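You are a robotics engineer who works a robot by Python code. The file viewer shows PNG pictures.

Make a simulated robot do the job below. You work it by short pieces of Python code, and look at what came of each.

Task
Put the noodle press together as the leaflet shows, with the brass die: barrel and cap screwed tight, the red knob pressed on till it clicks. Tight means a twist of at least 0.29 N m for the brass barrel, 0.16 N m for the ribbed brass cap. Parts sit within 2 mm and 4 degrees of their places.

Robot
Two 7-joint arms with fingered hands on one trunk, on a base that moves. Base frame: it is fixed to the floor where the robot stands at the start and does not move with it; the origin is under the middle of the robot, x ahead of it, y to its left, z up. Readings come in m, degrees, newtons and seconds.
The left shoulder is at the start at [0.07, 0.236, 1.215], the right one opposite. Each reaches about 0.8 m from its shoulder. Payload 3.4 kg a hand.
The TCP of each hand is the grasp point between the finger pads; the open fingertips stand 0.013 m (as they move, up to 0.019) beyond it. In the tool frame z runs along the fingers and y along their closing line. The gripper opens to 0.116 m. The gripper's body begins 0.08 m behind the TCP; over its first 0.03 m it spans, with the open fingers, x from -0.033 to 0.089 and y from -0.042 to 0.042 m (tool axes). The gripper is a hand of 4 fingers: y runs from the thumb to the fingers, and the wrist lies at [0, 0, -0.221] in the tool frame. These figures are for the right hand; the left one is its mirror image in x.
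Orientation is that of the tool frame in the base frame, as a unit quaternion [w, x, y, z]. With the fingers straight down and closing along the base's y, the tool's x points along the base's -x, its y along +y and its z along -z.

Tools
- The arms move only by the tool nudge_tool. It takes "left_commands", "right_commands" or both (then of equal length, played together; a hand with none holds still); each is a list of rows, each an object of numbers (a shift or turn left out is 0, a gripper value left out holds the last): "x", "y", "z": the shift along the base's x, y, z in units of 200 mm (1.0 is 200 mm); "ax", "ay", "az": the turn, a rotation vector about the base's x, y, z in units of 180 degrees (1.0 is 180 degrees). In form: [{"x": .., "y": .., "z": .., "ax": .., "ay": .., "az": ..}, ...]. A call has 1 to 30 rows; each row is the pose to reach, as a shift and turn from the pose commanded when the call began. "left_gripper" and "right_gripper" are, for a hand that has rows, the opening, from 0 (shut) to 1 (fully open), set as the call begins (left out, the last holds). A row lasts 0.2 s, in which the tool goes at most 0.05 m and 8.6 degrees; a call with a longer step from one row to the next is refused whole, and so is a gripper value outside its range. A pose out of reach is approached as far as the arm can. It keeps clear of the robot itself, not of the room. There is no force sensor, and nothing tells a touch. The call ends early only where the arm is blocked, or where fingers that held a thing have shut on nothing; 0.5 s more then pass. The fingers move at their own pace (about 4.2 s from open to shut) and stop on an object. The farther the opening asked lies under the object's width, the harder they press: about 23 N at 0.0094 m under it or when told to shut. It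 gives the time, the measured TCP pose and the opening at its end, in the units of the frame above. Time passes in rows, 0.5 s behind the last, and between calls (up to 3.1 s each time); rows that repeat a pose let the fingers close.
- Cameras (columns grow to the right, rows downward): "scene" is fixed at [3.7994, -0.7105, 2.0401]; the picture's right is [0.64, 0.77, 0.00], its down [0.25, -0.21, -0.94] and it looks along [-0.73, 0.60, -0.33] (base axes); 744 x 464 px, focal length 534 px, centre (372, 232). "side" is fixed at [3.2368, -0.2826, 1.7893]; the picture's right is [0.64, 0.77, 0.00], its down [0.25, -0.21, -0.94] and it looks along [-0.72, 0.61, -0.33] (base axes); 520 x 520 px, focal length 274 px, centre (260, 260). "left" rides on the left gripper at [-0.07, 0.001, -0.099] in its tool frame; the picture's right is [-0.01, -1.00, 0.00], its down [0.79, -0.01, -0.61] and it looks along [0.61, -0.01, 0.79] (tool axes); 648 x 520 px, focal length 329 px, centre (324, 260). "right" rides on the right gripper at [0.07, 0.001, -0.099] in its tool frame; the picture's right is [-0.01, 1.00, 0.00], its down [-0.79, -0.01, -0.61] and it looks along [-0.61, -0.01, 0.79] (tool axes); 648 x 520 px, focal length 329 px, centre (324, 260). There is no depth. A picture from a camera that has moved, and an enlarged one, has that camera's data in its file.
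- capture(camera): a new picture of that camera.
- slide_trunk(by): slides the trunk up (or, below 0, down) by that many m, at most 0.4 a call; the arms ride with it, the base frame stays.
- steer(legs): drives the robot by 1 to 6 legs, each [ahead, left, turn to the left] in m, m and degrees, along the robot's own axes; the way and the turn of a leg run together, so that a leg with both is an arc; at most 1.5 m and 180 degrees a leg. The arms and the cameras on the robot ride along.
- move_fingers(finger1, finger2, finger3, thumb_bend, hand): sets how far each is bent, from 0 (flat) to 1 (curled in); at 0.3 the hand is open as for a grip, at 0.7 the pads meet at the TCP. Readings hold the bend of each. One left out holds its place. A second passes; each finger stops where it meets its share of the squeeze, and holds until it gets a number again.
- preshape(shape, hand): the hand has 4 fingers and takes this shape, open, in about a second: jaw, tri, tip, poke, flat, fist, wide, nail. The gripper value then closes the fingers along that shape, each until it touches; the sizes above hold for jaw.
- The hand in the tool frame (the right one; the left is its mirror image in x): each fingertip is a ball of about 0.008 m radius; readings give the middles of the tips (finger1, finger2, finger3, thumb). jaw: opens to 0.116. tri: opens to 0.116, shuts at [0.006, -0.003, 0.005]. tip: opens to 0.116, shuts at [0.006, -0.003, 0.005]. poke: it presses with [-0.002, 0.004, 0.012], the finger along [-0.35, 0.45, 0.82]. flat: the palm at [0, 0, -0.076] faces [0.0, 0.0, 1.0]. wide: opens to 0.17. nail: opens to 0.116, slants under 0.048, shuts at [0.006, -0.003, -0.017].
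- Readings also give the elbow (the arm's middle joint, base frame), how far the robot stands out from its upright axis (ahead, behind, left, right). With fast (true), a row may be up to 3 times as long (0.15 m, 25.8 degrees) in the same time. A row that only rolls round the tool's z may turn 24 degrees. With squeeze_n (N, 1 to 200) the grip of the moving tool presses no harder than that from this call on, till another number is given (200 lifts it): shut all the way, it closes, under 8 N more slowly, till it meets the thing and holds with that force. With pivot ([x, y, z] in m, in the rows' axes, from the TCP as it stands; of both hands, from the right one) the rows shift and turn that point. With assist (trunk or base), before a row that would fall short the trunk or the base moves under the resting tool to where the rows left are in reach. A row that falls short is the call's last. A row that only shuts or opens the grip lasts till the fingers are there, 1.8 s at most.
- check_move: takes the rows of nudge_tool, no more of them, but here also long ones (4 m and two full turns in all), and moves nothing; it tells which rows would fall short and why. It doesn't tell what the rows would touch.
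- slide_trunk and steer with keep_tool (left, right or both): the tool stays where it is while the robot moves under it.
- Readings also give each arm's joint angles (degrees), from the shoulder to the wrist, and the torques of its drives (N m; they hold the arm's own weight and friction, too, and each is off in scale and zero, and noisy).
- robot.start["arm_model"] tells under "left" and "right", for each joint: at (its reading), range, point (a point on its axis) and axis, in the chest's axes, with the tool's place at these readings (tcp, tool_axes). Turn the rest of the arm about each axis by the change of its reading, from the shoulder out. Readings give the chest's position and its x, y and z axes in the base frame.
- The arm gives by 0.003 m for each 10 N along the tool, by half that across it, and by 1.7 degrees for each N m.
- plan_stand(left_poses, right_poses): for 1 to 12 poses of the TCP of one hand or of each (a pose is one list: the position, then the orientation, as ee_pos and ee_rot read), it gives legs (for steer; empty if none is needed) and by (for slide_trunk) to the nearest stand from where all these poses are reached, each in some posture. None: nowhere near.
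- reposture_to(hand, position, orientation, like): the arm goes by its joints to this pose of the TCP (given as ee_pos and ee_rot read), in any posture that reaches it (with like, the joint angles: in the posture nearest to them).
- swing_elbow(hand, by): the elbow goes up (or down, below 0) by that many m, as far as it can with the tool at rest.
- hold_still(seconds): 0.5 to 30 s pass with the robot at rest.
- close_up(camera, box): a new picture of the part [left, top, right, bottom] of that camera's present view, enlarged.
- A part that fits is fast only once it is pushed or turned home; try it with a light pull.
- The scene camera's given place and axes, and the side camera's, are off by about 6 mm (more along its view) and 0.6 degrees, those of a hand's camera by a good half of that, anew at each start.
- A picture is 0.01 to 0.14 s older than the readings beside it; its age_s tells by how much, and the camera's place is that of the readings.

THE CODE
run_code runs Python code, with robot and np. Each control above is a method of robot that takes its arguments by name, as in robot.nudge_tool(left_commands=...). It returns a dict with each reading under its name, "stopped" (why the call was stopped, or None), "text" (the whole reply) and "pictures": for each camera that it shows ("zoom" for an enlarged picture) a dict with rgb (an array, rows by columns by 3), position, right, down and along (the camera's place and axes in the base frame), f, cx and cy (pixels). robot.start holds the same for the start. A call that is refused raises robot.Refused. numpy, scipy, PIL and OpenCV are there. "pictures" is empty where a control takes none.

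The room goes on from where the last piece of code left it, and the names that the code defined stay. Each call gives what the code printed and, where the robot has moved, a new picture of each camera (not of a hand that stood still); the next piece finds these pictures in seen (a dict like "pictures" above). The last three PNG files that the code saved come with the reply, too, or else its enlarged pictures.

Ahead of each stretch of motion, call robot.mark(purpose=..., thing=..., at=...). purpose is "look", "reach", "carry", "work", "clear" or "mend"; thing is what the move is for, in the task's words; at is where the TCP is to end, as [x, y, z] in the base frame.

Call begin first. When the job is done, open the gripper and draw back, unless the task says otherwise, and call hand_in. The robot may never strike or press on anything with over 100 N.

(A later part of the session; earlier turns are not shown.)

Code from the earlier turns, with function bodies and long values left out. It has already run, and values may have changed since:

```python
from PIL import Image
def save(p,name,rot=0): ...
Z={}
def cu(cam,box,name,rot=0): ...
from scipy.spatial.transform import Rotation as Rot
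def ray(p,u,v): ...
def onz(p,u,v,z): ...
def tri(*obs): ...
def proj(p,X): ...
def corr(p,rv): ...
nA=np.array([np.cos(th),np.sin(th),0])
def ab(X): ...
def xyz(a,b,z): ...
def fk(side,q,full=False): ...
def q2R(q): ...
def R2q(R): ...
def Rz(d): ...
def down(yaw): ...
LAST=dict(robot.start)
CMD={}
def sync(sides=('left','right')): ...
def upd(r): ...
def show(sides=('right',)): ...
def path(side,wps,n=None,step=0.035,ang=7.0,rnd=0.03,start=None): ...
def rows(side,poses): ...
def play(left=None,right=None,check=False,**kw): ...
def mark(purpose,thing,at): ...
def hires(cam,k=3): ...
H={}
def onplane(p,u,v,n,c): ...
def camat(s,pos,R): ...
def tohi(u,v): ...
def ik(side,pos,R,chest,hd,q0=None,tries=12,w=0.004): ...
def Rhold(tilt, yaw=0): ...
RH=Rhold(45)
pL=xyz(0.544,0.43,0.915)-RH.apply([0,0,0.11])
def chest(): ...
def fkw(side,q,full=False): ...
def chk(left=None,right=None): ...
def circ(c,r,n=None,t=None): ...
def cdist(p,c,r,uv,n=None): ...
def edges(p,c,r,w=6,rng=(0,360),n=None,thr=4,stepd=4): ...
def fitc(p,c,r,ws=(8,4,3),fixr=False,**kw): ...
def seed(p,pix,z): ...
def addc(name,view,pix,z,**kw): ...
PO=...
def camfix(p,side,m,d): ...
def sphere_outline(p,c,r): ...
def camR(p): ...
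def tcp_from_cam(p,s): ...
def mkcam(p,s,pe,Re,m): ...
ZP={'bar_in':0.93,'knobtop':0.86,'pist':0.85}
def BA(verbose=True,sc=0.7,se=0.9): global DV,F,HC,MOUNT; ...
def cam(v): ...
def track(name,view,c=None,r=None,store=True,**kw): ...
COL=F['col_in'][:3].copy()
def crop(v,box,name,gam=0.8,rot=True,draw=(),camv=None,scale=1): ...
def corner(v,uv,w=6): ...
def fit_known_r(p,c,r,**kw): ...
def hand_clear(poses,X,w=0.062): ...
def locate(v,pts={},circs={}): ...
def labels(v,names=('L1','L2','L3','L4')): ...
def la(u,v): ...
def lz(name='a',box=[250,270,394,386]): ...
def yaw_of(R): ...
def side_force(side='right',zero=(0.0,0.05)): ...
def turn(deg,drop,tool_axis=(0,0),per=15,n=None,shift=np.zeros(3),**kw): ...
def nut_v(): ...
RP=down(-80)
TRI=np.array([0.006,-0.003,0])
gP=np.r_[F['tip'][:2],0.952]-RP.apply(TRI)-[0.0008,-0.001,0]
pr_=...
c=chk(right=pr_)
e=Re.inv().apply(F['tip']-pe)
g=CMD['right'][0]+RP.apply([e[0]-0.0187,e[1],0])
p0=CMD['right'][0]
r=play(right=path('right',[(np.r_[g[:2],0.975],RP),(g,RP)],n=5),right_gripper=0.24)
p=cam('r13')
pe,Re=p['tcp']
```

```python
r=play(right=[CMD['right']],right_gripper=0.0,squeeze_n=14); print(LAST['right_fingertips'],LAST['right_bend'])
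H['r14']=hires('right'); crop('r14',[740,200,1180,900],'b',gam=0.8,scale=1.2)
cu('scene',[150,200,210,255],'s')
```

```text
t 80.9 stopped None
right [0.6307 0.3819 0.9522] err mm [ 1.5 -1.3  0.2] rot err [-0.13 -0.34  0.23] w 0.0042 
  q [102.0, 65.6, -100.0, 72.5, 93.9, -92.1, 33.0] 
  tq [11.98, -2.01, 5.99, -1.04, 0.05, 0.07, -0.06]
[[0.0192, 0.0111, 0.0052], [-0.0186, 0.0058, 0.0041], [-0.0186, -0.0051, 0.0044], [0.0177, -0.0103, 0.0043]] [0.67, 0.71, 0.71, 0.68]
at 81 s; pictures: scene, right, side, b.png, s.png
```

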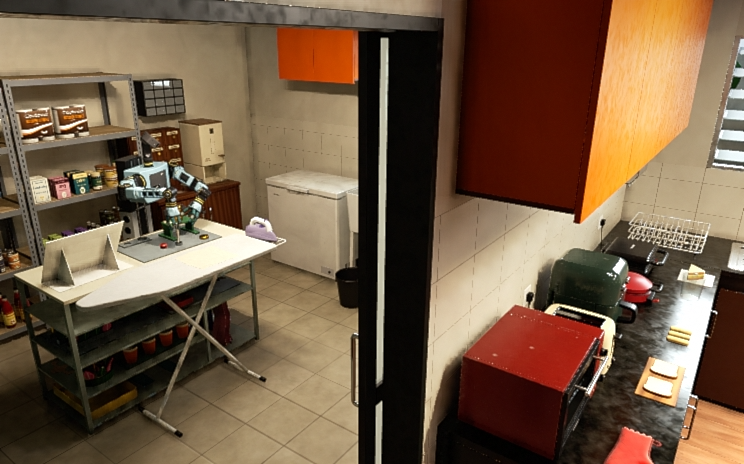

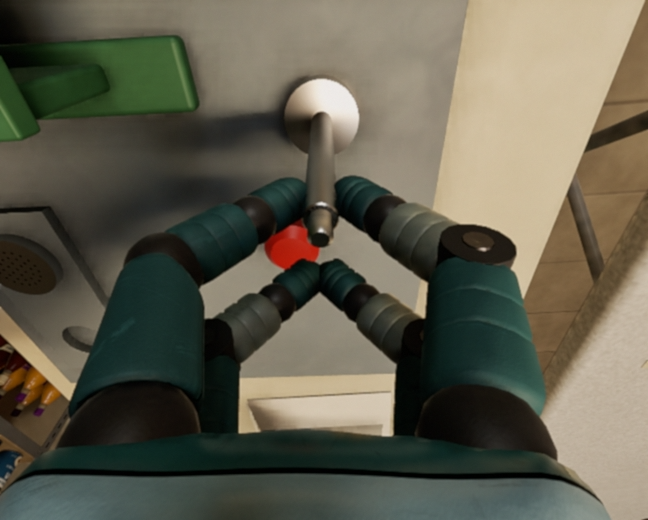

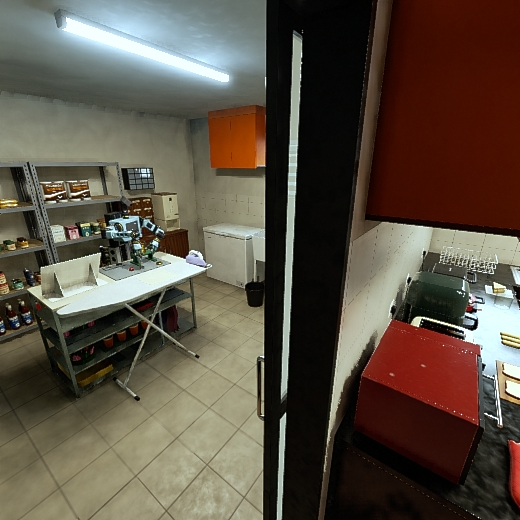

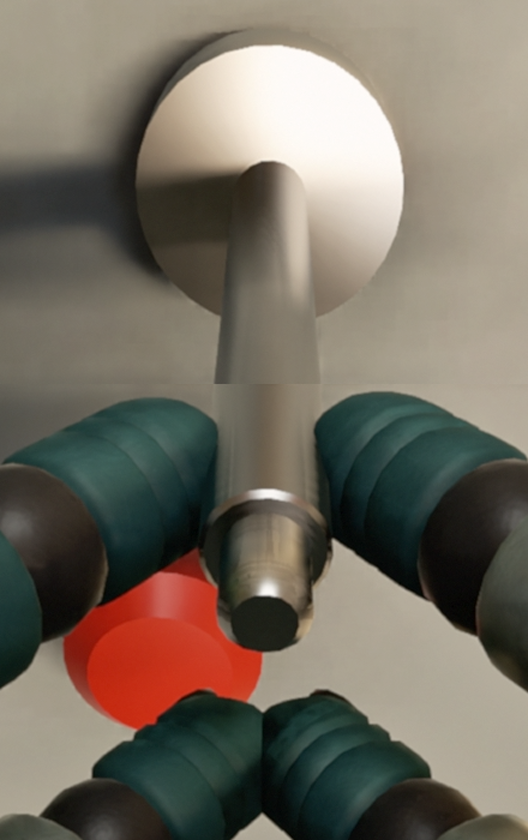

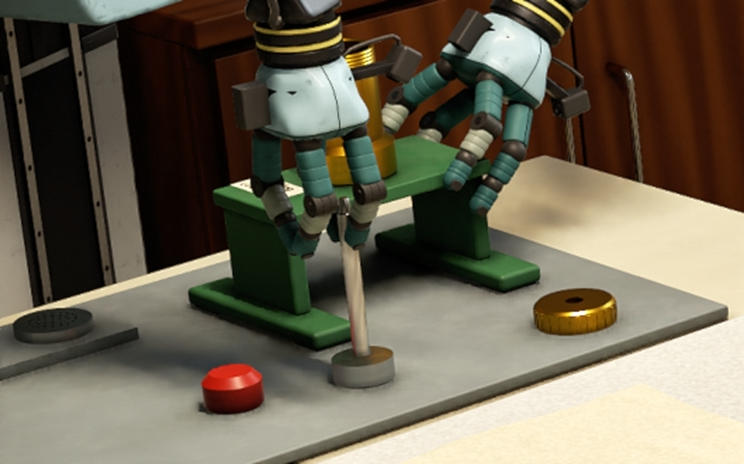

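```python
RI=down(-15); pt=np.array([0.0187,0.0005,0])
hov=np.r_[COL[:2],1.165]-RI.apply(pt)-[0.0008,-0.001,0]
p0=CMD['right'][0]
first=[(p0+[0,0,z],RP) for z in(0.004,0.012,0.022,0.03)]
wp=[(p0+[0,0,0.12],down(-66)),(np.r_[0.6*p0[:2]+0.4*hov[:2],1.175],down(-40)),(hov+[0,0,0.008],RI),(hov,RI)]
pr_=path('right',wp,rnd=0.04,step=0.025,start=first[-1])
c=chk(right=first+pr_); print(len(pr_),c)
def tipzoom(): return np.asarray(robot.close_up(camera='right',box=[240,60,400,270])['pictures']['zoom']['rgb']).astype(np.uint8)
if c.startswith('every'):
    a0=tipzoom()
    mark('carry','plunger',np.r_[hov[:2],1.073])
    r=play(right=first); print(LAST['right_fingertips'])
    a1=tipzoom(); Image.fromarray(np.hstack([a0[:,170:480],a1[:,170:480]])).save('a.png')
```

```text
15 every row is in reach
t 82.2 stopped None
right [0.6306 0.3828 0.9807] err mm [ 1.4 -0.4 -1.3] rot err [-0.19 -0.59 -0.02] w 0.0041 
  q [104.5, 65.0, -98.2, 71.7, 93.7, -96.2, 32.9] 
  tq [12.86, -3.03, 6.71, -1.21, 0.04, -0.02, -0.1]
[[0.0192, 0.0111, 0.0052], [-0.0186, 0.0058, 0.0041], [-0.0186, -0.0051, 0.0044], [0.0177, -0.0103, 0.0043]]
at 82 s; pictures: scene, right, side, a.png
```

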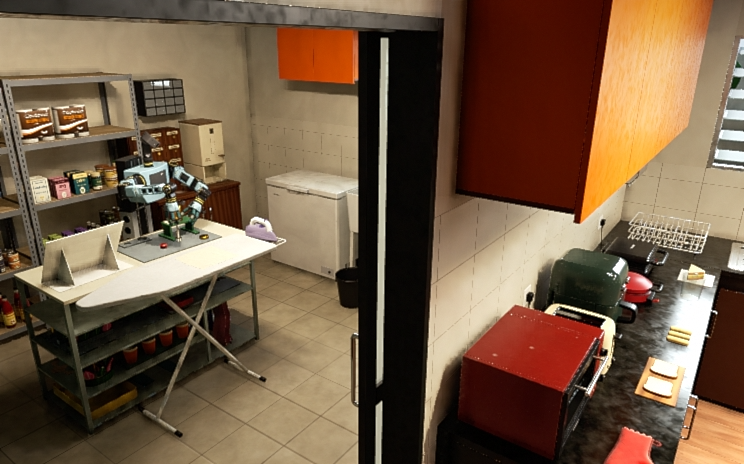

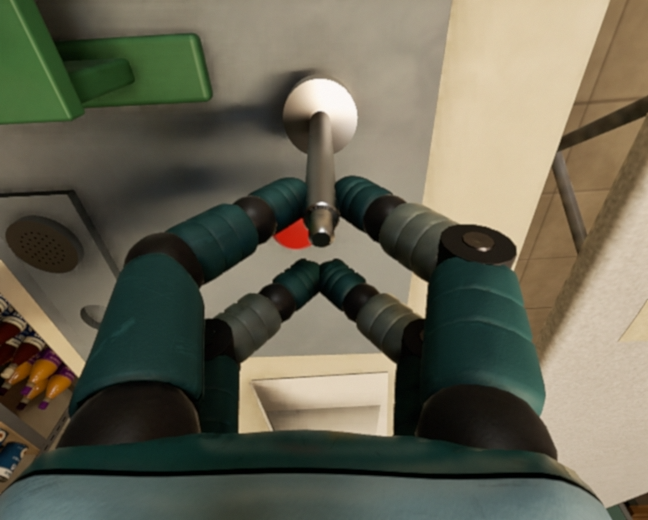

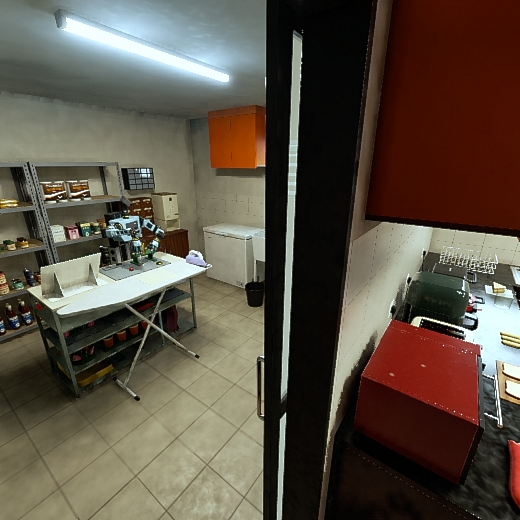

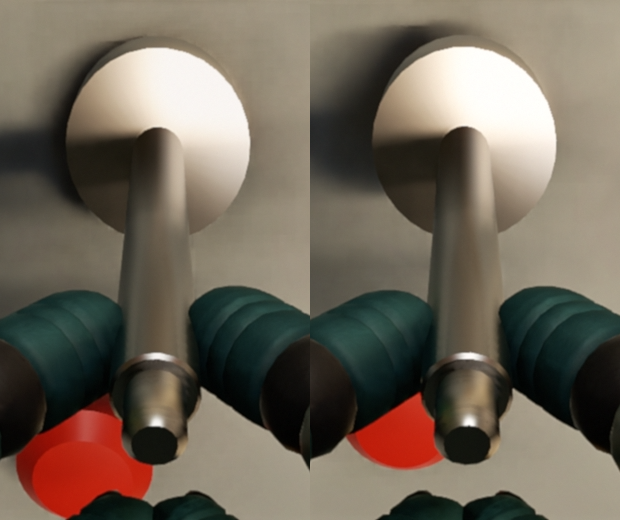

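```python
r=play(right=pr_); print(LAST['right_fingertips'],LAST['chest position'])
H['r15']=hires('right'); crop('r15',[740,160,1180,800],'b',gam=0.7,scale=1.6)
cu('scene',[150,175,210,240],'s')
```

```text
t 85.8 stopped None
right [0.467  0.4661 1.1656] err mm [ 0.9 -2.8  0.6] rot err [ 0.18 -0.37 -0.06] w 0.0041 
  q [139.3, 56.0, -108.7, 91.5, 117.5, -111.6, -1.9] 
  tq [9.72, -4.32, 6.01, -3.04, 0.16, 0.04, -0.08]
[[0.0192, 0.0111, 0.0052], [-0.0186, 0.0058, 0.0041], [-0.0186, -0.0051, 0.0044], [0.0177, -0.0103, 0.0043]] [-0.06, 0.452, 1.1364]
at 86 s; pictures: scene, right, side, b.png, s.png
```

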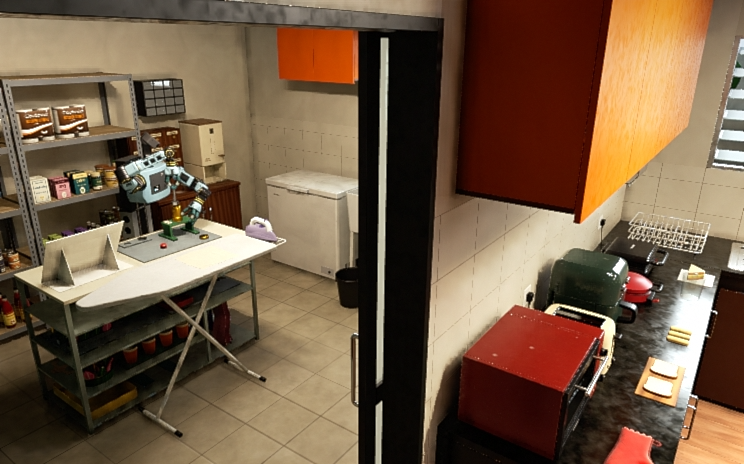

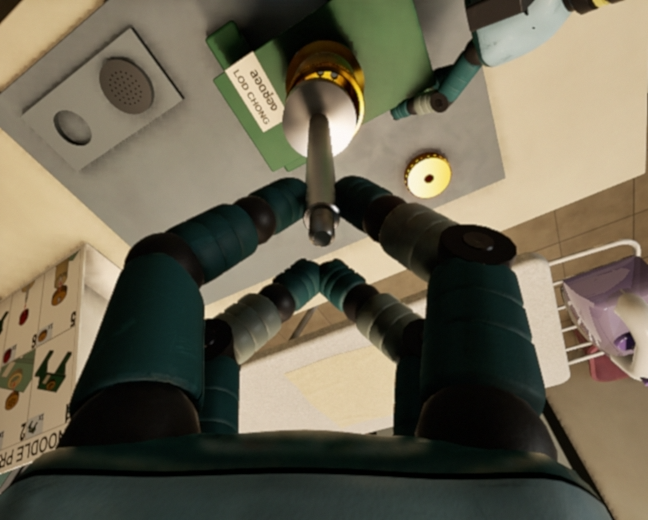

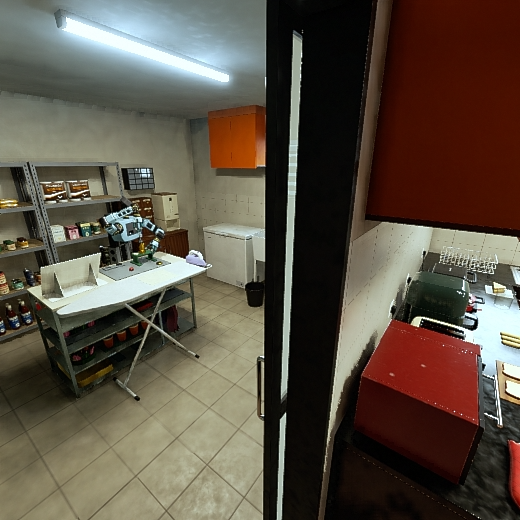

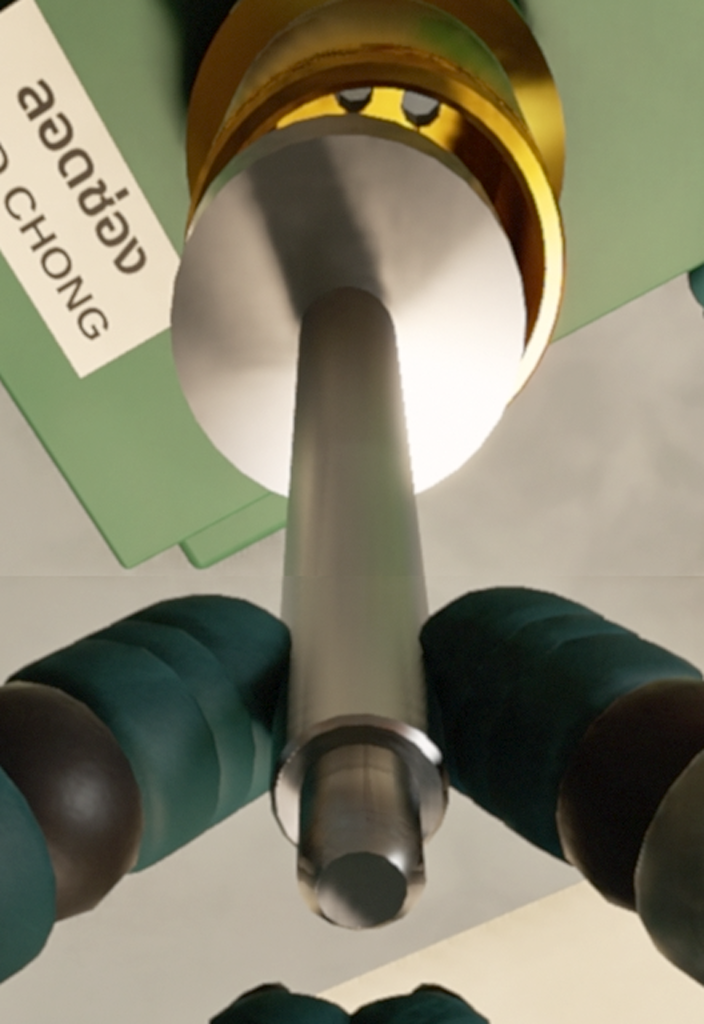

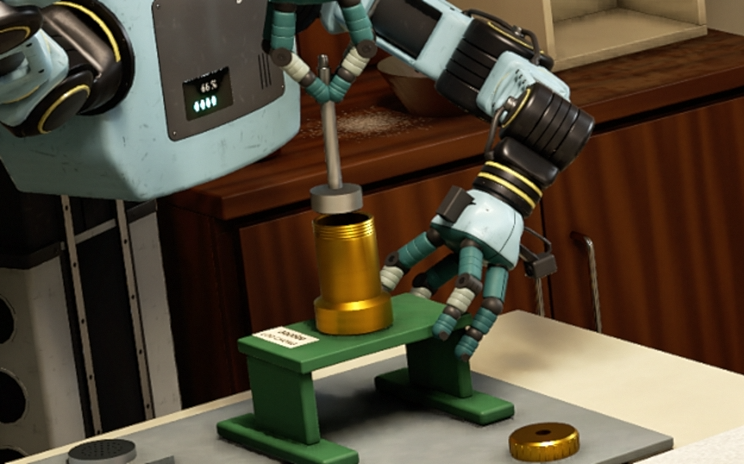

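```python
def fromcrop(pts,box,scale): return np.array(pts,float)/scale+box[:2]
_,_,uv=track('caphole','r15',store=False,ws=(6,3))
p=locate('r15',labels('r15',('L1','L2','L4')),{'caphole':uv}); pe,Re=p['tcp']; print('tcp',ab(pe),'cmd',ab(CMD['right'][0]))
bx=[740,160]
zp=pe[2]-(0.9525-0.849)
c,rr=seed(p,fromcrop([(171,320),(350,134),(526,320),(440,483)],bx,1.6),zp); cp,rr,uv,st=fitc(p,c,rr,ws=(4,3),thr=1.5); print('piston top',ab(cp),rr,st)
tp=onz(p,*fromcrop([(362,889)],bx,1.6)[0],zp+0.125); print('tip',ab(tp),'lean deg',np.degrees(ab(tp-cp)[:2]/0.125))
c,rr=seed(p,fromcrop([(260,113),(380,75),(480,118),(545,260),(530,338)],bx,1.6),1.0325); cbar,rr,uv,st=fitc(p,c,rr,ws=(3,2),rng=(35,185),thr=1.5); print('rim in',ab(cbar),rr,st)
c2,rr,uv,st=fitc(p,np.r_[COL[:2],0.958],0.034,ws=(5,3),rng=(50,250),thr=1.5); print('nut',ab(c2),rr,st)
save(Z['s'],'s.png'); Image.fromarray(np.asarray(Z['s']['rgb']).astype(np.uint8)[160:270,280:410]).resize((520,440),Image.BICUBIC).save('s.png')
```

```text
caphole r15 [0.7229 0.4264 0.85  ] 0.00649 (90, 90, 0.09)
loc [-0.6  -0.13 -0.86 -0.04  0.05 -0.06] cost 2.9
tcp [0.5575 0.3519 1.1648] cmd [0.5578 0.355  1.165 ]
piston top [0.541  0.3596 1.0613] 0.022057566129823444 (78, 82, 0.43)
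tip [0.5414 0.3622 1.1863] lean deg [0.1623 1.2116]
rim in [0.5425 0.3623 1.0325] 0.023923795452286647 (37, 37, 0.21)
nut [0.5419 0.363  0.958 ] 0.033277208759221265 (45, 50, 0.31)
at 86 s; pictures: s.png
```

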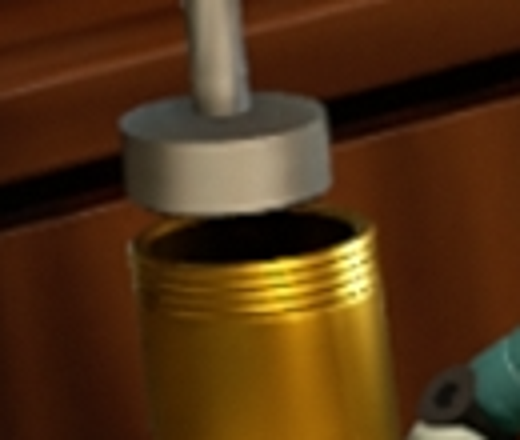

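```python
p0,R0=CMD['right']; axv=(tp-cp)/np.linalg.norm(tp-cp); rv=np.cross(axv,[0,0,1]); bot=cp-axv*0.016
piv=p0+(bot-pe); sh=np.r_[(xyz(0.542,0.3630,0)-bot)[:2],0]; print(sh,np.degrees(rv))
pr_=[]
for f,z in((0.45,0.001),(0.9,0.004),(1,0.008),(1,0.013),(1,0.019)):
    Q=Rot.from_rotvec(rv*f); pr_.append((piv+Q.apply(p0-piv)+sh*f-[0,0,z],Q*R0))
r=play(right=pr_); print(LAST['right_fingertips'])
H['r16']=hires('right'); crop('r16',[740,160,1180,800],'b',gam=0.7,scale=1.0)
cu('scene',[150,175,210,240],'s')
```

```text
[0.0002 0.0039 0.    ] [ 1.2174  0.108  -0.    ]
t 87.2 stopped None
right [0.4665 0.468  1.146 ] err mm [-0.  -2.3  0.1] rot err [-0.07 -0.14 -0.06] w 0.0041 
  q [137.6, 58.3, -108.7, 94.9, 116.5, -108.7, -1.0] 
  tq [10.19, -4.5, 6.18, -2.95, 0.09, 0.1, -0.08]
[[0.0192, 0.0111, 0.0052], [-0.0186, 0.0058, 0.0041], [-0.0186, -0.0051, 0.0044], [0.0177, -0.0103, 0.0043]]
at 87 s; pictures: scene, right, side, b.png, s.png
```

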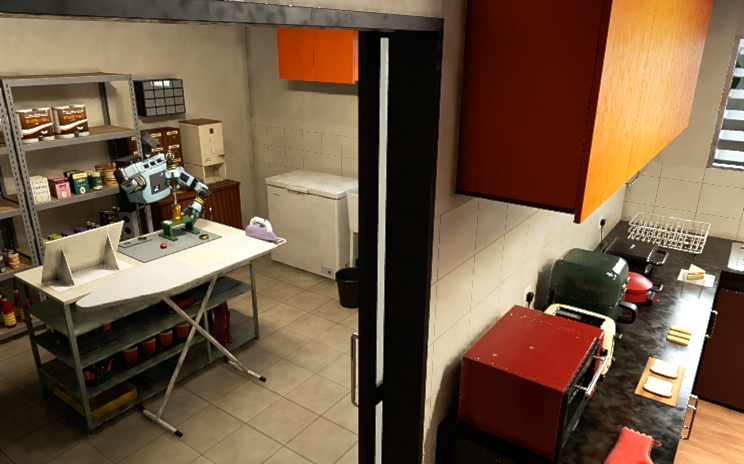

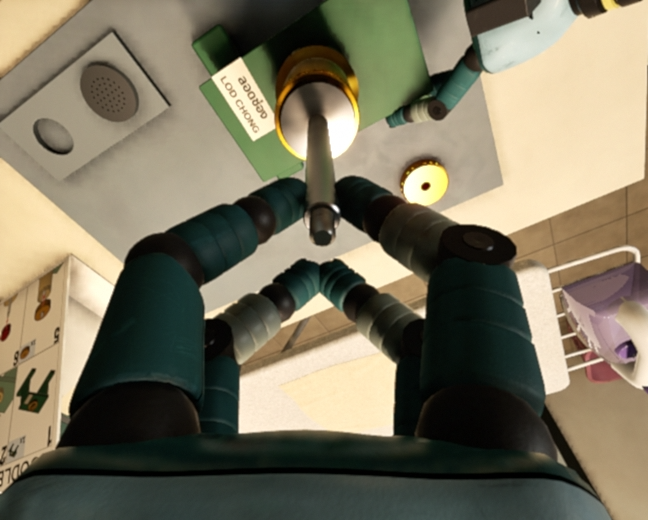

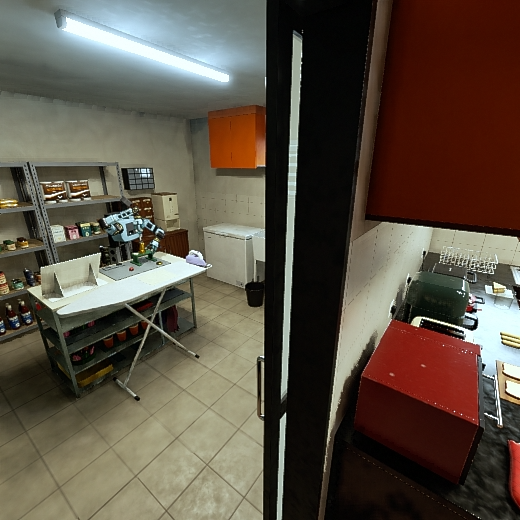

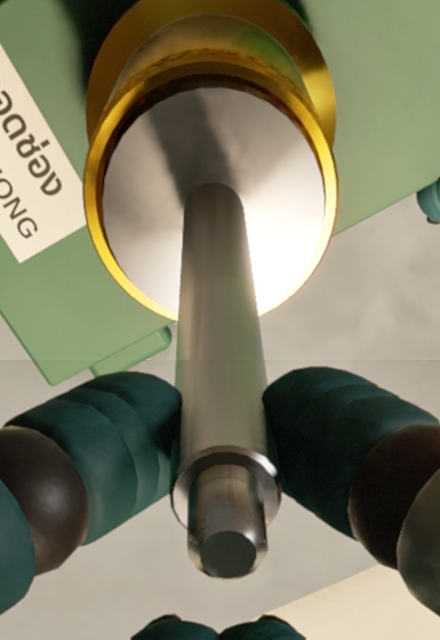

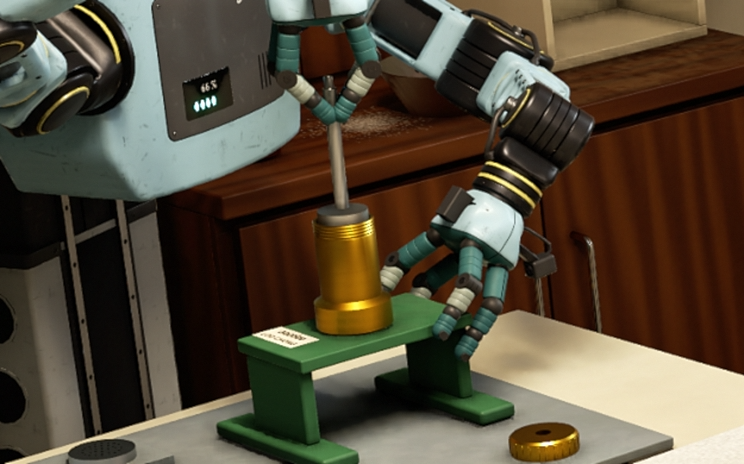

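```python
p0,R0=CMD['right']
pr_=[(p0-[0,0,z],R0) for z in(0.008,0.021,0.035,0.048,0.059,0.066,0.0705,0.0732)]
r=play(right=pr_); print(LAST['right_fingertips'])
H['r17']=hires('right'); crop('r17',[740,160,1180,800],'b',gam=0.7,scale=1.0)
cu('scene',[150,175,210,240],'s')
```

```text
t 89.0 stopped None
right [0.4672 0.4681 1.0739] err mm [ 0.7 -2.2  1.2] rot err [ 0.03 -0.27 -0.18] w 0.0034 
  q [133.0, 63.9, -112.5, 104.3, 111.7, -100.3, 0.7] 
  tq [7.86, -5.32, 5.0, -2.45, 0.25, 0.25, -0.11]
[[0.0192, 0.0111, 0.0052], [-0.0186, 0.0058, 0.0041], [-0.0186, -0.0051, 0.0044], [0.0177, -0.0103, 0.0043]]
at 89 s; pictures: scene, right, side, b.png, s.png
```

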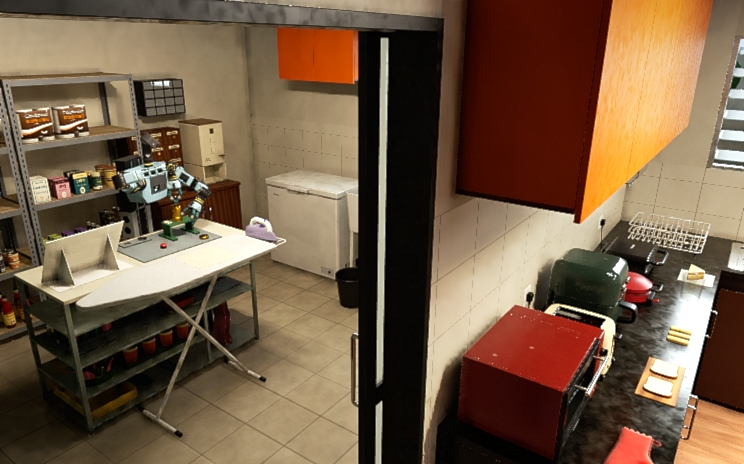

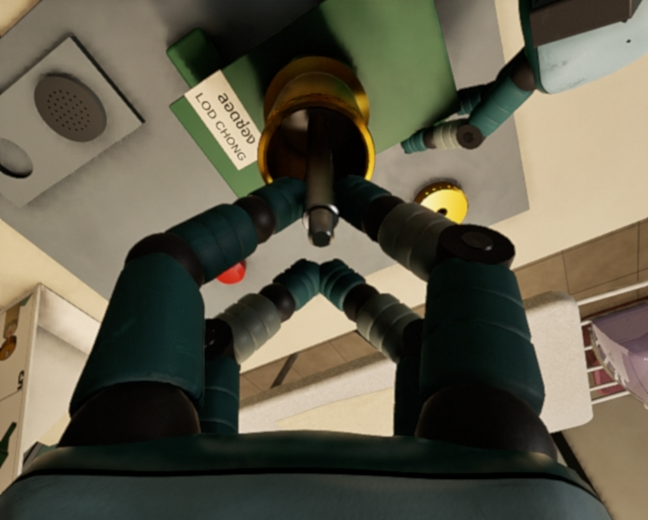

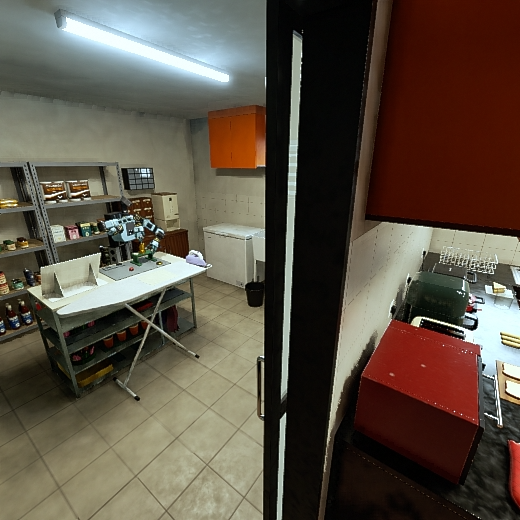

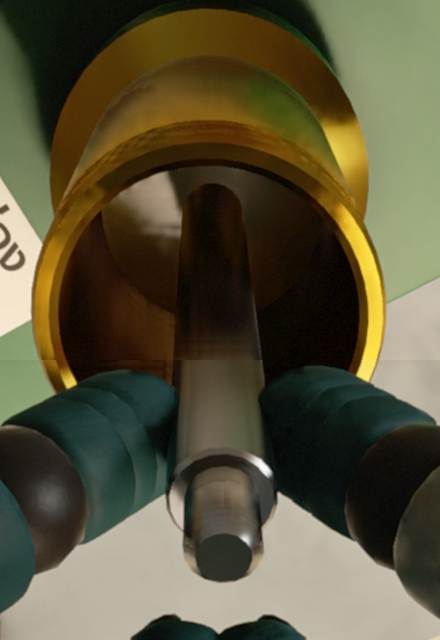

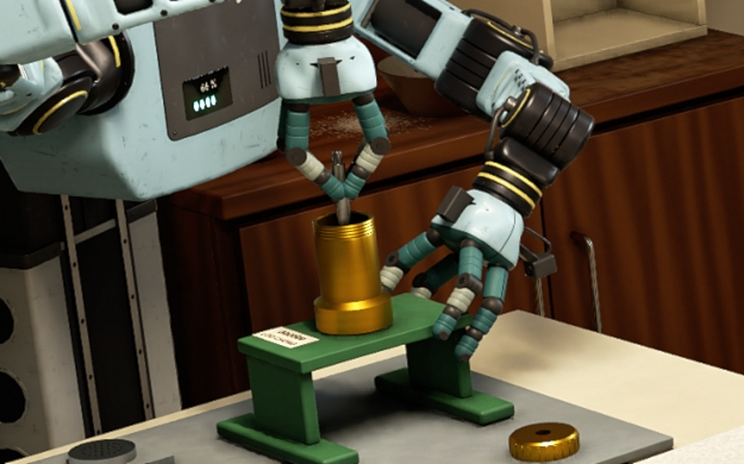

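```python
CAP=F['caphole'][:3].copy()
def segd(A,B,X):
    t=np.clip(((X-A)@(B-A))/((B-A)@(B-A)),0,1); return np.linalg.norm(X-(A+t[:,None]*(B-A)),axis=1).min()
press=np.vstack([circ(np.r_[COL[:2],z],0.006)[::20] for z in np.linspace(1.03,1.095,8)]+[circ(np.r_[COL[:2],1.0325],0.027)[::10]])
def evalstand(rel,a0,b0,dz=-0.08):
    ch=xyz(a0,b0,1.2138+dz); hd=12.7+rel; out=[]
    for nm,p,R in(('cap',np.r_[CAP[:2],0.8485],down(100)),('knob',np.r_[F['knobtop'][:2],0.85],down(0)),('top',np.r_[COL[:2],1.125],down(150)),('screw',np.r_[COL[:2],1.04],down(150))):
        o=ik('right',p,R,ch,hd,tries=1)[0]; P=[ch+Rz(hd).apply(x[0]) for x in fk('right',o[2],True)[2]]
        out.append((nm,round(float(o[1]),3),round(float(segd(P[3],P[5],press)),3),o[2].round().astype(int).tolist()))
    print(rel,a0,b0,*out,sep='\n   ' if False else ' ')
evalstand(23.9,0.036,0.457)
for s in((40,0.025,0.33),(48,0.02,0.33),(48,0.02,0.28),(55,0.022,0.28)): evalstand(*s)
for z in(0.1,0.2): print([onz(HC['r0'],u,v,z)[:2].round(3).tolist() for u,v in((720,0),(750,24),(800,42),(850,44),(1020,44),(1060,41),(1100,26),(1130,0))])
lc=camat('left',np.array([-0.0955,0.9942,1.1098]),q2R([0,-0.314,0.949,-0.002]))
for z in(0.03,0.1,0.21): print(z,[Rz(-36.6).apply(onz(lc,u,v,z)-[-0.0653,0.4541,0])[:2].round(3).tolist() for u,v in((391,160),(400,105),(415,82),(440,73),(520,75),(545,83),(560,97),(564,115),(545,170))])
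print('shelf',[ab(onz(HC['r0'],u,v,z)).round(3).tolist() for u,v,z in((560,298,0.0),(560,298,0.1),(1235,108,0.1))])
crop('r0',[500,0,1500,330],'b',gam=0.4)
```

```text
23.9 0.036 0.457 ('cap', 0.0, 0.04, [85, 31, -95, 46, 92, -82, -139]) ('knob', 0.0, 0.21, [76, 75, -84, 75, 88, -82, -54]) ('top', 0.0, 0.229, [127, 60, -97, 99, 113, -111, -161]) ('screw', 0.0, 0.159, [109, 66, -90, 109, 104, -104, -159])
40 0.025 0.33 ('cap', 0.0, 0.073, [85, 40, -95, 50, 92, -82, -128]) ('knob', 0.0, 0.216, [30, 92, -42, 90, 91, -78, -38]) ('top', 0.0, 0.228, [129, 63, -99, 100, 113, -112, -147]) ('screw', 0.0, 0.158, [109, 69, -89, 110, 103, -106, -145])
48 0.02 0.33 ('cap', 0.0, 0.083, [84, 57, -93, 62, 91, -82, -125]) ('knob', 0.0, 0.216, [60, 105, -78, 93, 97, -73, -41]) ('top', 0.0, 0.221, [145, 74, -113, 106, 113, -115, -145]) ('screw', 0.0, 0.154, [107, 83, -84, 116, 102, -110, -144])
48 0.02 0.28 ('cap', 0.0, 0.082, [85, 47, -95, 51, 92, -82, -125]) ('knob', 0.0, 0.216, [68, 99, -82, 94, 92, -76, -34]) ('top', 0.0, 0.225, [130, 66, -100, 100, 111, -113, -142]) ('screw', 0.0, 0.158, [114, 73, -94, 110, 103, -105, -141])
55 0.022 0.28 ('cap', 0.0, 0.093, [83, 62, -92, 63, 91, -81, -121]) ('knob', 0.0, 0.216, [74, 111, -91, 98, 93, -74, -36]) ('top', 0.0, 0.221, [153, 76, -122, 106, 113, -115, -141]) ('screw', 0.0, 0.153, [103, 86, -79, 116, 102, -111, -139])
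[[0.185, -0.206], [0.204, -0.179], [0.219, -0.132], [0.22, -0.082], [0.222, 0.086], [0.22, 0.125], [0.208, 0.164], [0.188, 0.192]]
[[0.187, -0.185], [0.205, -0.161], [0.218, -0.117], [0.22, -0.072], [0.221, 0.083], [0.219, 0.119], [0.208, 0.154], [0.19, 0.18]]
0.03 [[-0.072, 0.199], [0.115, 0.194], [0.183, 0.156], [0.209, 0.082], [0.206, -0.172], [0.184, -0.261], [0.144, -0.327], [0.088, -0.366], [-0.105, -0.383]]
0.1 [[-0.046, 0.214], [0.13, 0.209], [0.194, 0.174], [0.218, 0.104], [0.215, -0.135], [0.195, -0.218], [0.157, -0.281], [0.105, -0.317], [-0.077, -0.333]]
0.21 [[-0.005, 0.237], [0.153, 0.233], [0.211, 0.201], [0.233, 0.138], [0.23, -0.077], [0.212, -0.152], [0.178, -0.208], [0.131, -0.241], [-0.033, -0.255]]
shelf [[0.354, -0.561, 0.0], [0.343, -0.518, 0.1], [0.336, 0.238, 0.1]]
at 89 s; pictures: b.png
```

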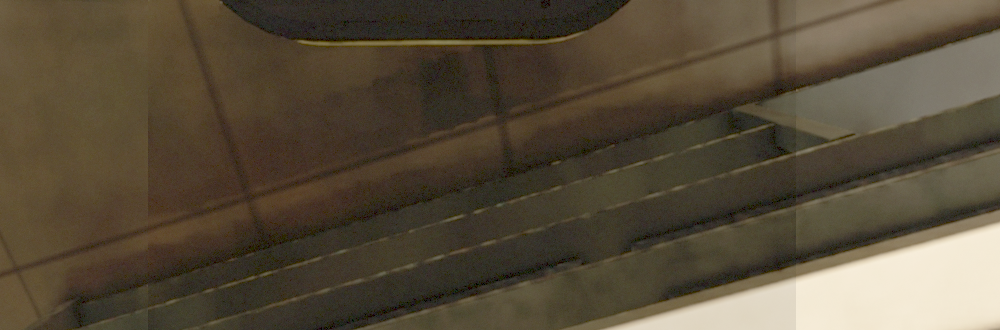

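```python
for s in((54,0.028,0.25),(58,0.028,0.24),(58,0.028,0.21)): evalstand(*s)
p0,R0=CMD['right']
mark('clear','plunger',p0+[0,0,0.062])
r=robot.preshape(shape='jaw',hand='right'); upd(r)
H['r18']=hires('right')
pr_=path('right',[(p0+[0,0,0.062],down(15))],n=8)
pl_=[CMD['left']]*3+path('left',[(pL,RH)],n=5)
r=play(left=pl_,right=pr_,left_gripper=1.0)
H['r19']=hires('right'); H['l8']=hires('left')
crop('r18',[740,160,1180,800],'a',gam=0.7); crop('r19',[740,100,1180,600],'b',gam=0.7); crop('l8',[700,540,1220,1340],'c')
```

```text
54 0.028 0.25 ('cap', 0.0, 0.095, [85, 55, -94, 58, 92, -81, -120]) ('knob', 0.0, 0.216, [66, 107, -83, 100, 94, -73, -31]) ('top', 0.0, 0.222, [132, 70, -101, 103, 111, -115, -137]) ('screw', 0.0, 0.156, [112, 78, -91, 113, 103, -107, -136])
58 0.028 0.24 ('cap', 0.0, 0.099, [83, 61, -91, 61, 90, -82, -119]) ('knob', 0.0, 0.216, [70, 112, -87, 101, 94, -72, -31]) ('top', 0.0, 0.222, [145, 74, -113, 105, 112, -115, -137]) ('screw', 0.0, 0.154, [108, 83, -85, 115, 102, -110, -135])
58 0.028 0.21 ('cap', 0.0, 0.097, [85, 54, -94, 54, 93, -81, -120]) ('knob', 0.0, 0.216, [62, 108, -80, 101, 95, -72, -27]) ('top', 0.0, 0.222, [131, 70, -100, 101, 110, -115, -135]) ('screw', 0.0, 0.156, [113, 77, -92, 111, 102, -107, -134])
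t 92.8 stopped None
left [0.4182 0.6128 0.9919] err mm [-0.9 -2.2 -0.9] rot err [ 0.14  0.17 -0.02] w 0.1159 
  q [75.9, -2.3, -60.3, 56.6, -80.2, 83.4, 30.3] 
  tq [11.49, -1.28, 3.45, 2.38, 0.59, -0.53, 0.0]
right [0.4678 0.4691 1.1344] err mm [ 1.3 -1.2 -0.3] rot err [ 0.45  0.06 -0.07] w 0.1162 
  q [136.1, 58.6, -108.3, 95.9, 115.7, -108.5, -30.5] 
  tq [9.07, -5.22, 5.44, -2.39, 0.1, -0.07, -0.03]
at 93 s; pictures: scene, right, left, side, a.png, b.png, c.png
```

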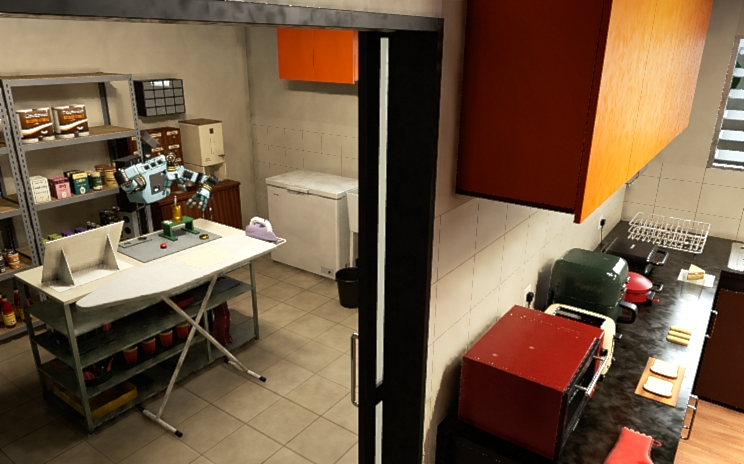

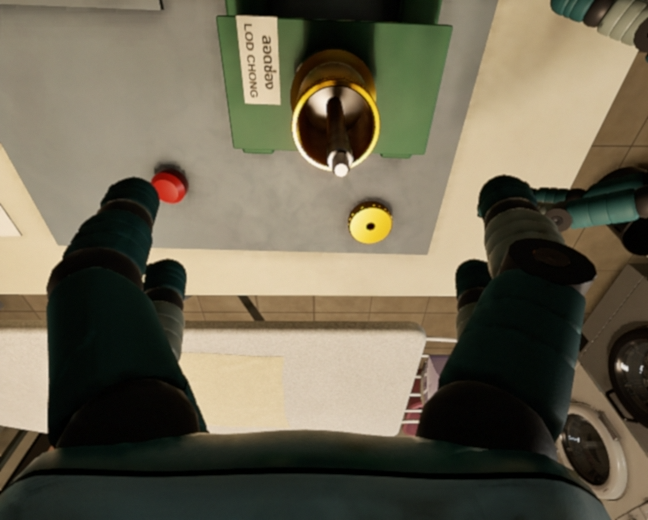

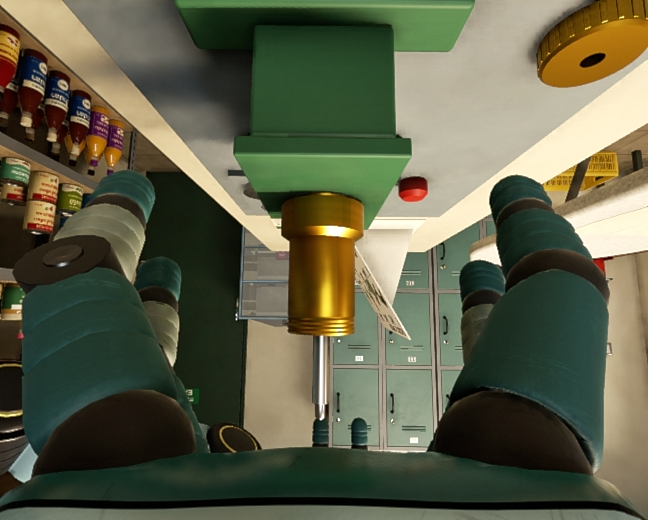

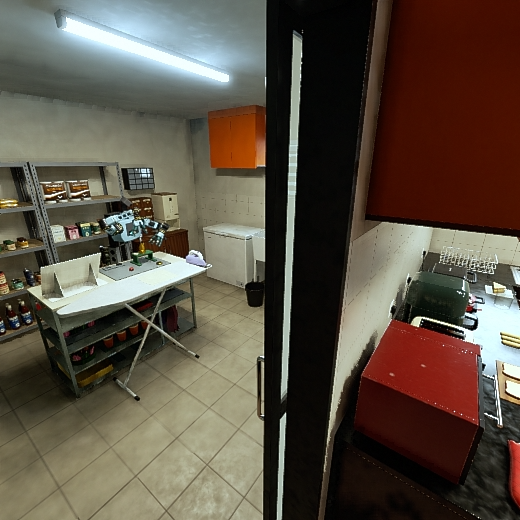

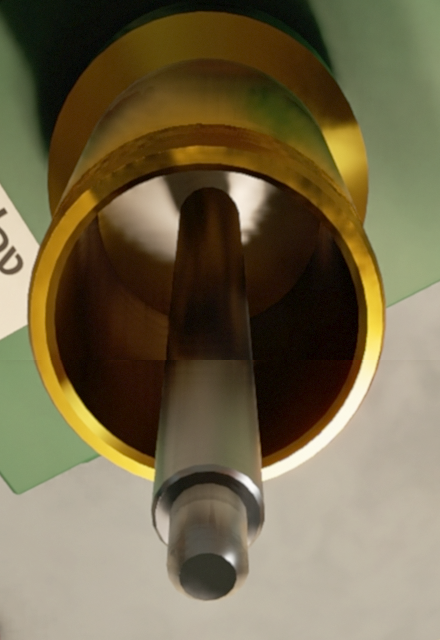

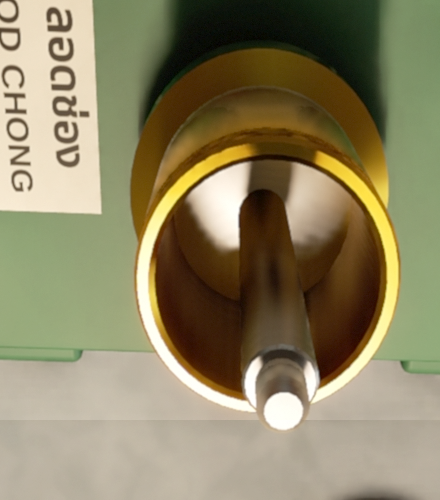

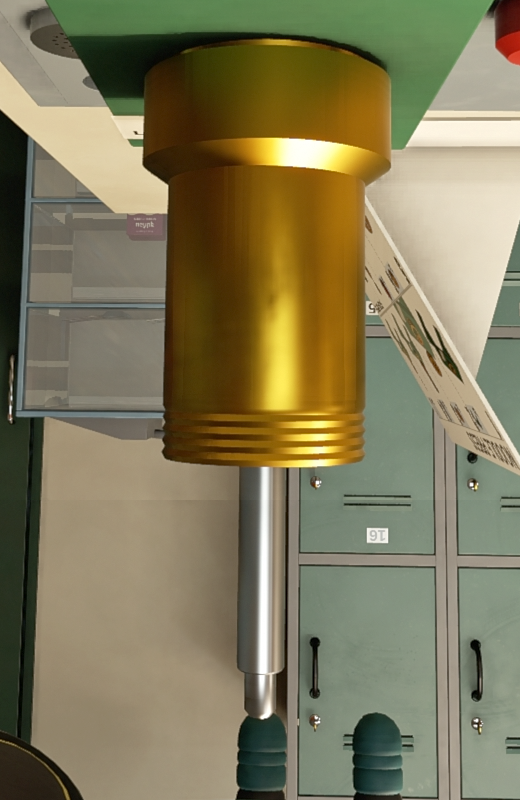

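```python
x0,y0,h0=LAST['robot x, y, heading']; goal=xyz(0.027,0.24,0); hd=12.7+54; tt=np.radians(hd-h0)
d=Rz(-h0).apply(goal-[x0,y0,0])[:2]; V=np.array([[np.sin(tt),-(1-np.cos(tt))],[1-np.cos(tt),np.sin(tt)]])/tt; u=np.linalg.solve(V,d); print(d,u)
_,_,uv=track('caphole','r19',store=False,ws=(6,3)); p19=locate('r19',labels('r19'),{'caphole':uv})
p18=locate('r18',labels('r18',('L1','L2','L4')))
X,e=tri((p19,740+283,100+410),(p18,740+208,160+576),(cam('l8'),700+260,540+716)); print('rod tip',ab(X),e, ab(onz(p19,740+283,100+410,1.0945)),ab(onz(p18,740+208,160+576,1.0945)))
mark('reach','ribbed brass cap',np.r_[CAP[:2],0.8485])
r=robot.steer(legs=[[float(u[0]),float(u[1]),float(hd-h0)]]); upd(r); sync(); show(('left','right')); print(LAST['robot x, y, heading'],ab(np.r_[LAST['robot x, y, heading'][:2],0]),ab(CMD['right'][0]),ab(CMD['left'][0]),ab(LAST['right_elbow']))
H['r20']=hires('right'); cu('scene',[120,165,230,255],'s')
```

```text
[-0.0964 -0.195 ] [-0.1454 -0.1652]
caphole r19 [0.7223 0.4261 0.85  ] 0.00642 (90, 90, 0.07)
loc [-0.66 -0.34  0.05 -0.02  0.03 -0.01] cost 1.6
loc [-0.46  0.64 -0.28  0.03  0.01 -0.02] cost 1.2
rod tip [0.5422 0.3632 1.0971] [0.0001, 0.0001, 0.0] [0.5433 0.3633 1.0945] [0.5438 0.3624 1.0945]
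t 95.4 stopped None
left [0.3124 0.6209 0.9913] err mm [0. 0. 0.] rot err [0. 0. 0.] w 0.1159 
  q [75.9, -2.3, -60.3, 56.6, -80.2, 83.4, 30.3] 
  tq [11.48, -1.18, 3.41, 2.71, 0.57, -0.57, 0.04]
right [0.4256 0.5183 1.1357] err mm [0. 0. 0.] rot err [0. 0. 0.] w 0.1162 
  q [136.1, 58.5, -108.3, 95.9, 115.8, -108.5, -30.4] 
  tq [9.44, -4.32, 5.08, -2.29, 0.0, -0.02, -0.11]
[-0.0254, 0.2433, 66.2] [0.0287 0.2429 0.    ] [0.5291 0.4121 1.1357] [0.4413 0.537  0.9913] [0.5087 0.1257 1.2439]
at 95 s; pictures: scene, right, left, side, s.png
```

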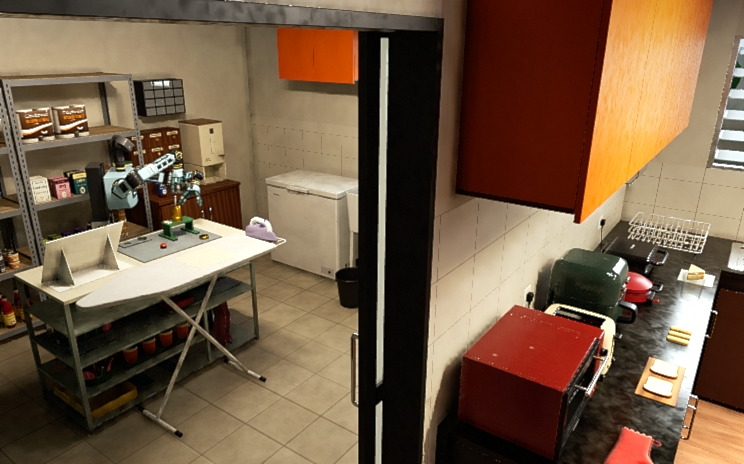

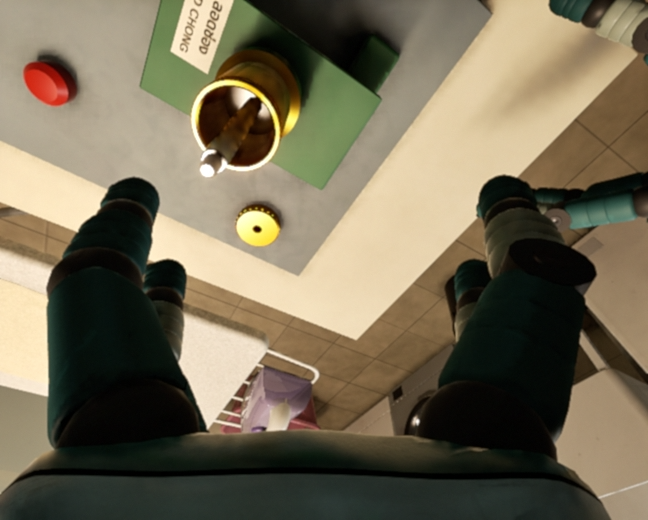

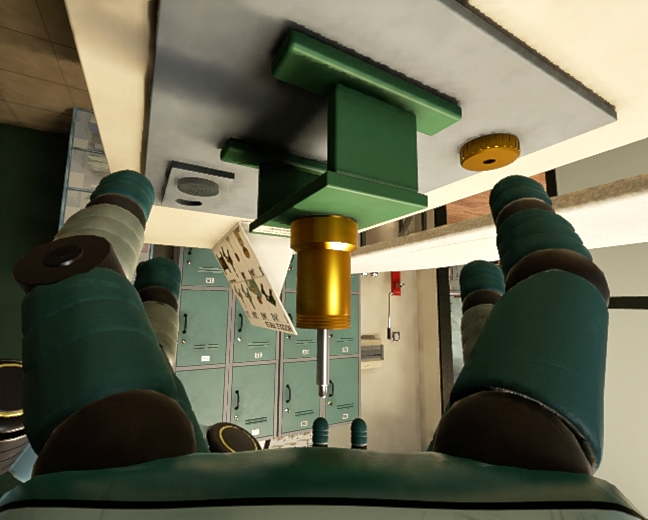

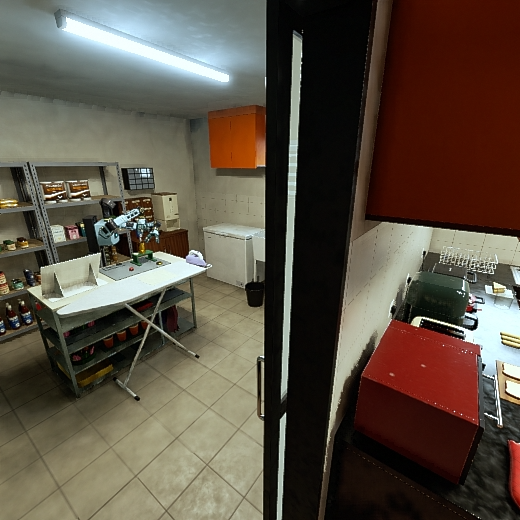

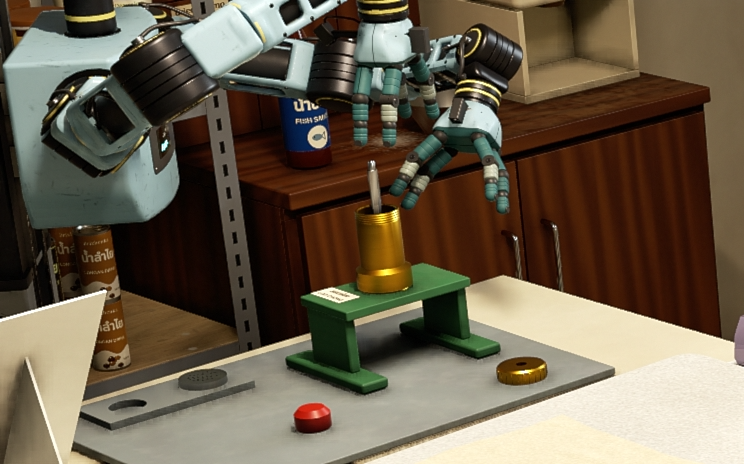

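```python
ROD=X.copy()
c1,_,uv=track('caphole','r20',store=False,ws=(8,4,3)); c2,_,uv2=track('knobtop','r20',store=False,ws=(8,4,3),thr=1.2)
p=locate('r20',labels('r20',('L3','L4')),{'caphole':uv}); off=p['tcp'][0]-CMD['right'][0]; print('off',off,'rot',np.degrees((p['tcp'][1]*CMD['right'][1].inv()).as_rotvec()))
RC=down(112); gC=np.r_[xyz(0.722,0.4261,0)[:2],0.8482]-off
pr_=path('right',[(np.r_[gC[:2],1.125]-0.025*nA,down(78)),(np.r_[gC[:2],1.03],down(100)),(np.r_[gC[:2],0.905],RC)],rnd=0.07,step=0.035)
c=chk(right=pr_+[(gC+[0,0,0.03],RC),(gC,RC)]); print(len(pr_),c,hand_clear(pr_,press,0.075))
def forearm_gap():
    pe=np.array(LAST['right_ee_pos']); w=pe-q2R(LAST['right_ee_rot']).apply([0,0,0.221]); e=np.array(LAST['right_elbow']); print('elbow',ab(e),'wrist',ab(w),'forearm axis to press',round(segd(e,w,press),3))
if c.startswith('every') and hand_clear(pr_,press,0.075)>0.015:
    r=play(right=pr_,right_gripper=0.62); forearm_gap()
    H['r21']=hires('right'); save(robot.capture(camera='left')['pictures']['left'],'a.png')
```

```text
caphole r20 [0.7217 0.4251 0.85  ] 0.00642 (90, 90, 0.05)
knobtop r20 [0.673  0.1617 0.8583] 0.01501 (82, 90, 0.23)
loc [-0.12  0.74 -0.39  0.03  0.01 -0.01] cost 1.7
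off [ 0.0003  0.0016 -0.0009] rot [-0.1343  0.118  -0.1314]
14 every row is in reach 0.0254
t 98.7 stopped None
right [0.6103 0.5728 0.9039] err mm [-0.   0.  -1.1] rot err [-0.16 -0.03 -0.24] w 0.0724 
  q [101.2, 53.5, -111.2, 59.6, 101.8, -82.8, -131.4] 
  tq [12.51, -2.31, 5.05, -1.83, -0.04, 0.1, -0.11]
elbow [0.5336 0.1825 1.1605] wrist [0.7213 0.4252 1.1249] forearm axis to press 0.109
at 99 s; pictures: scene, right, side, a.png
```

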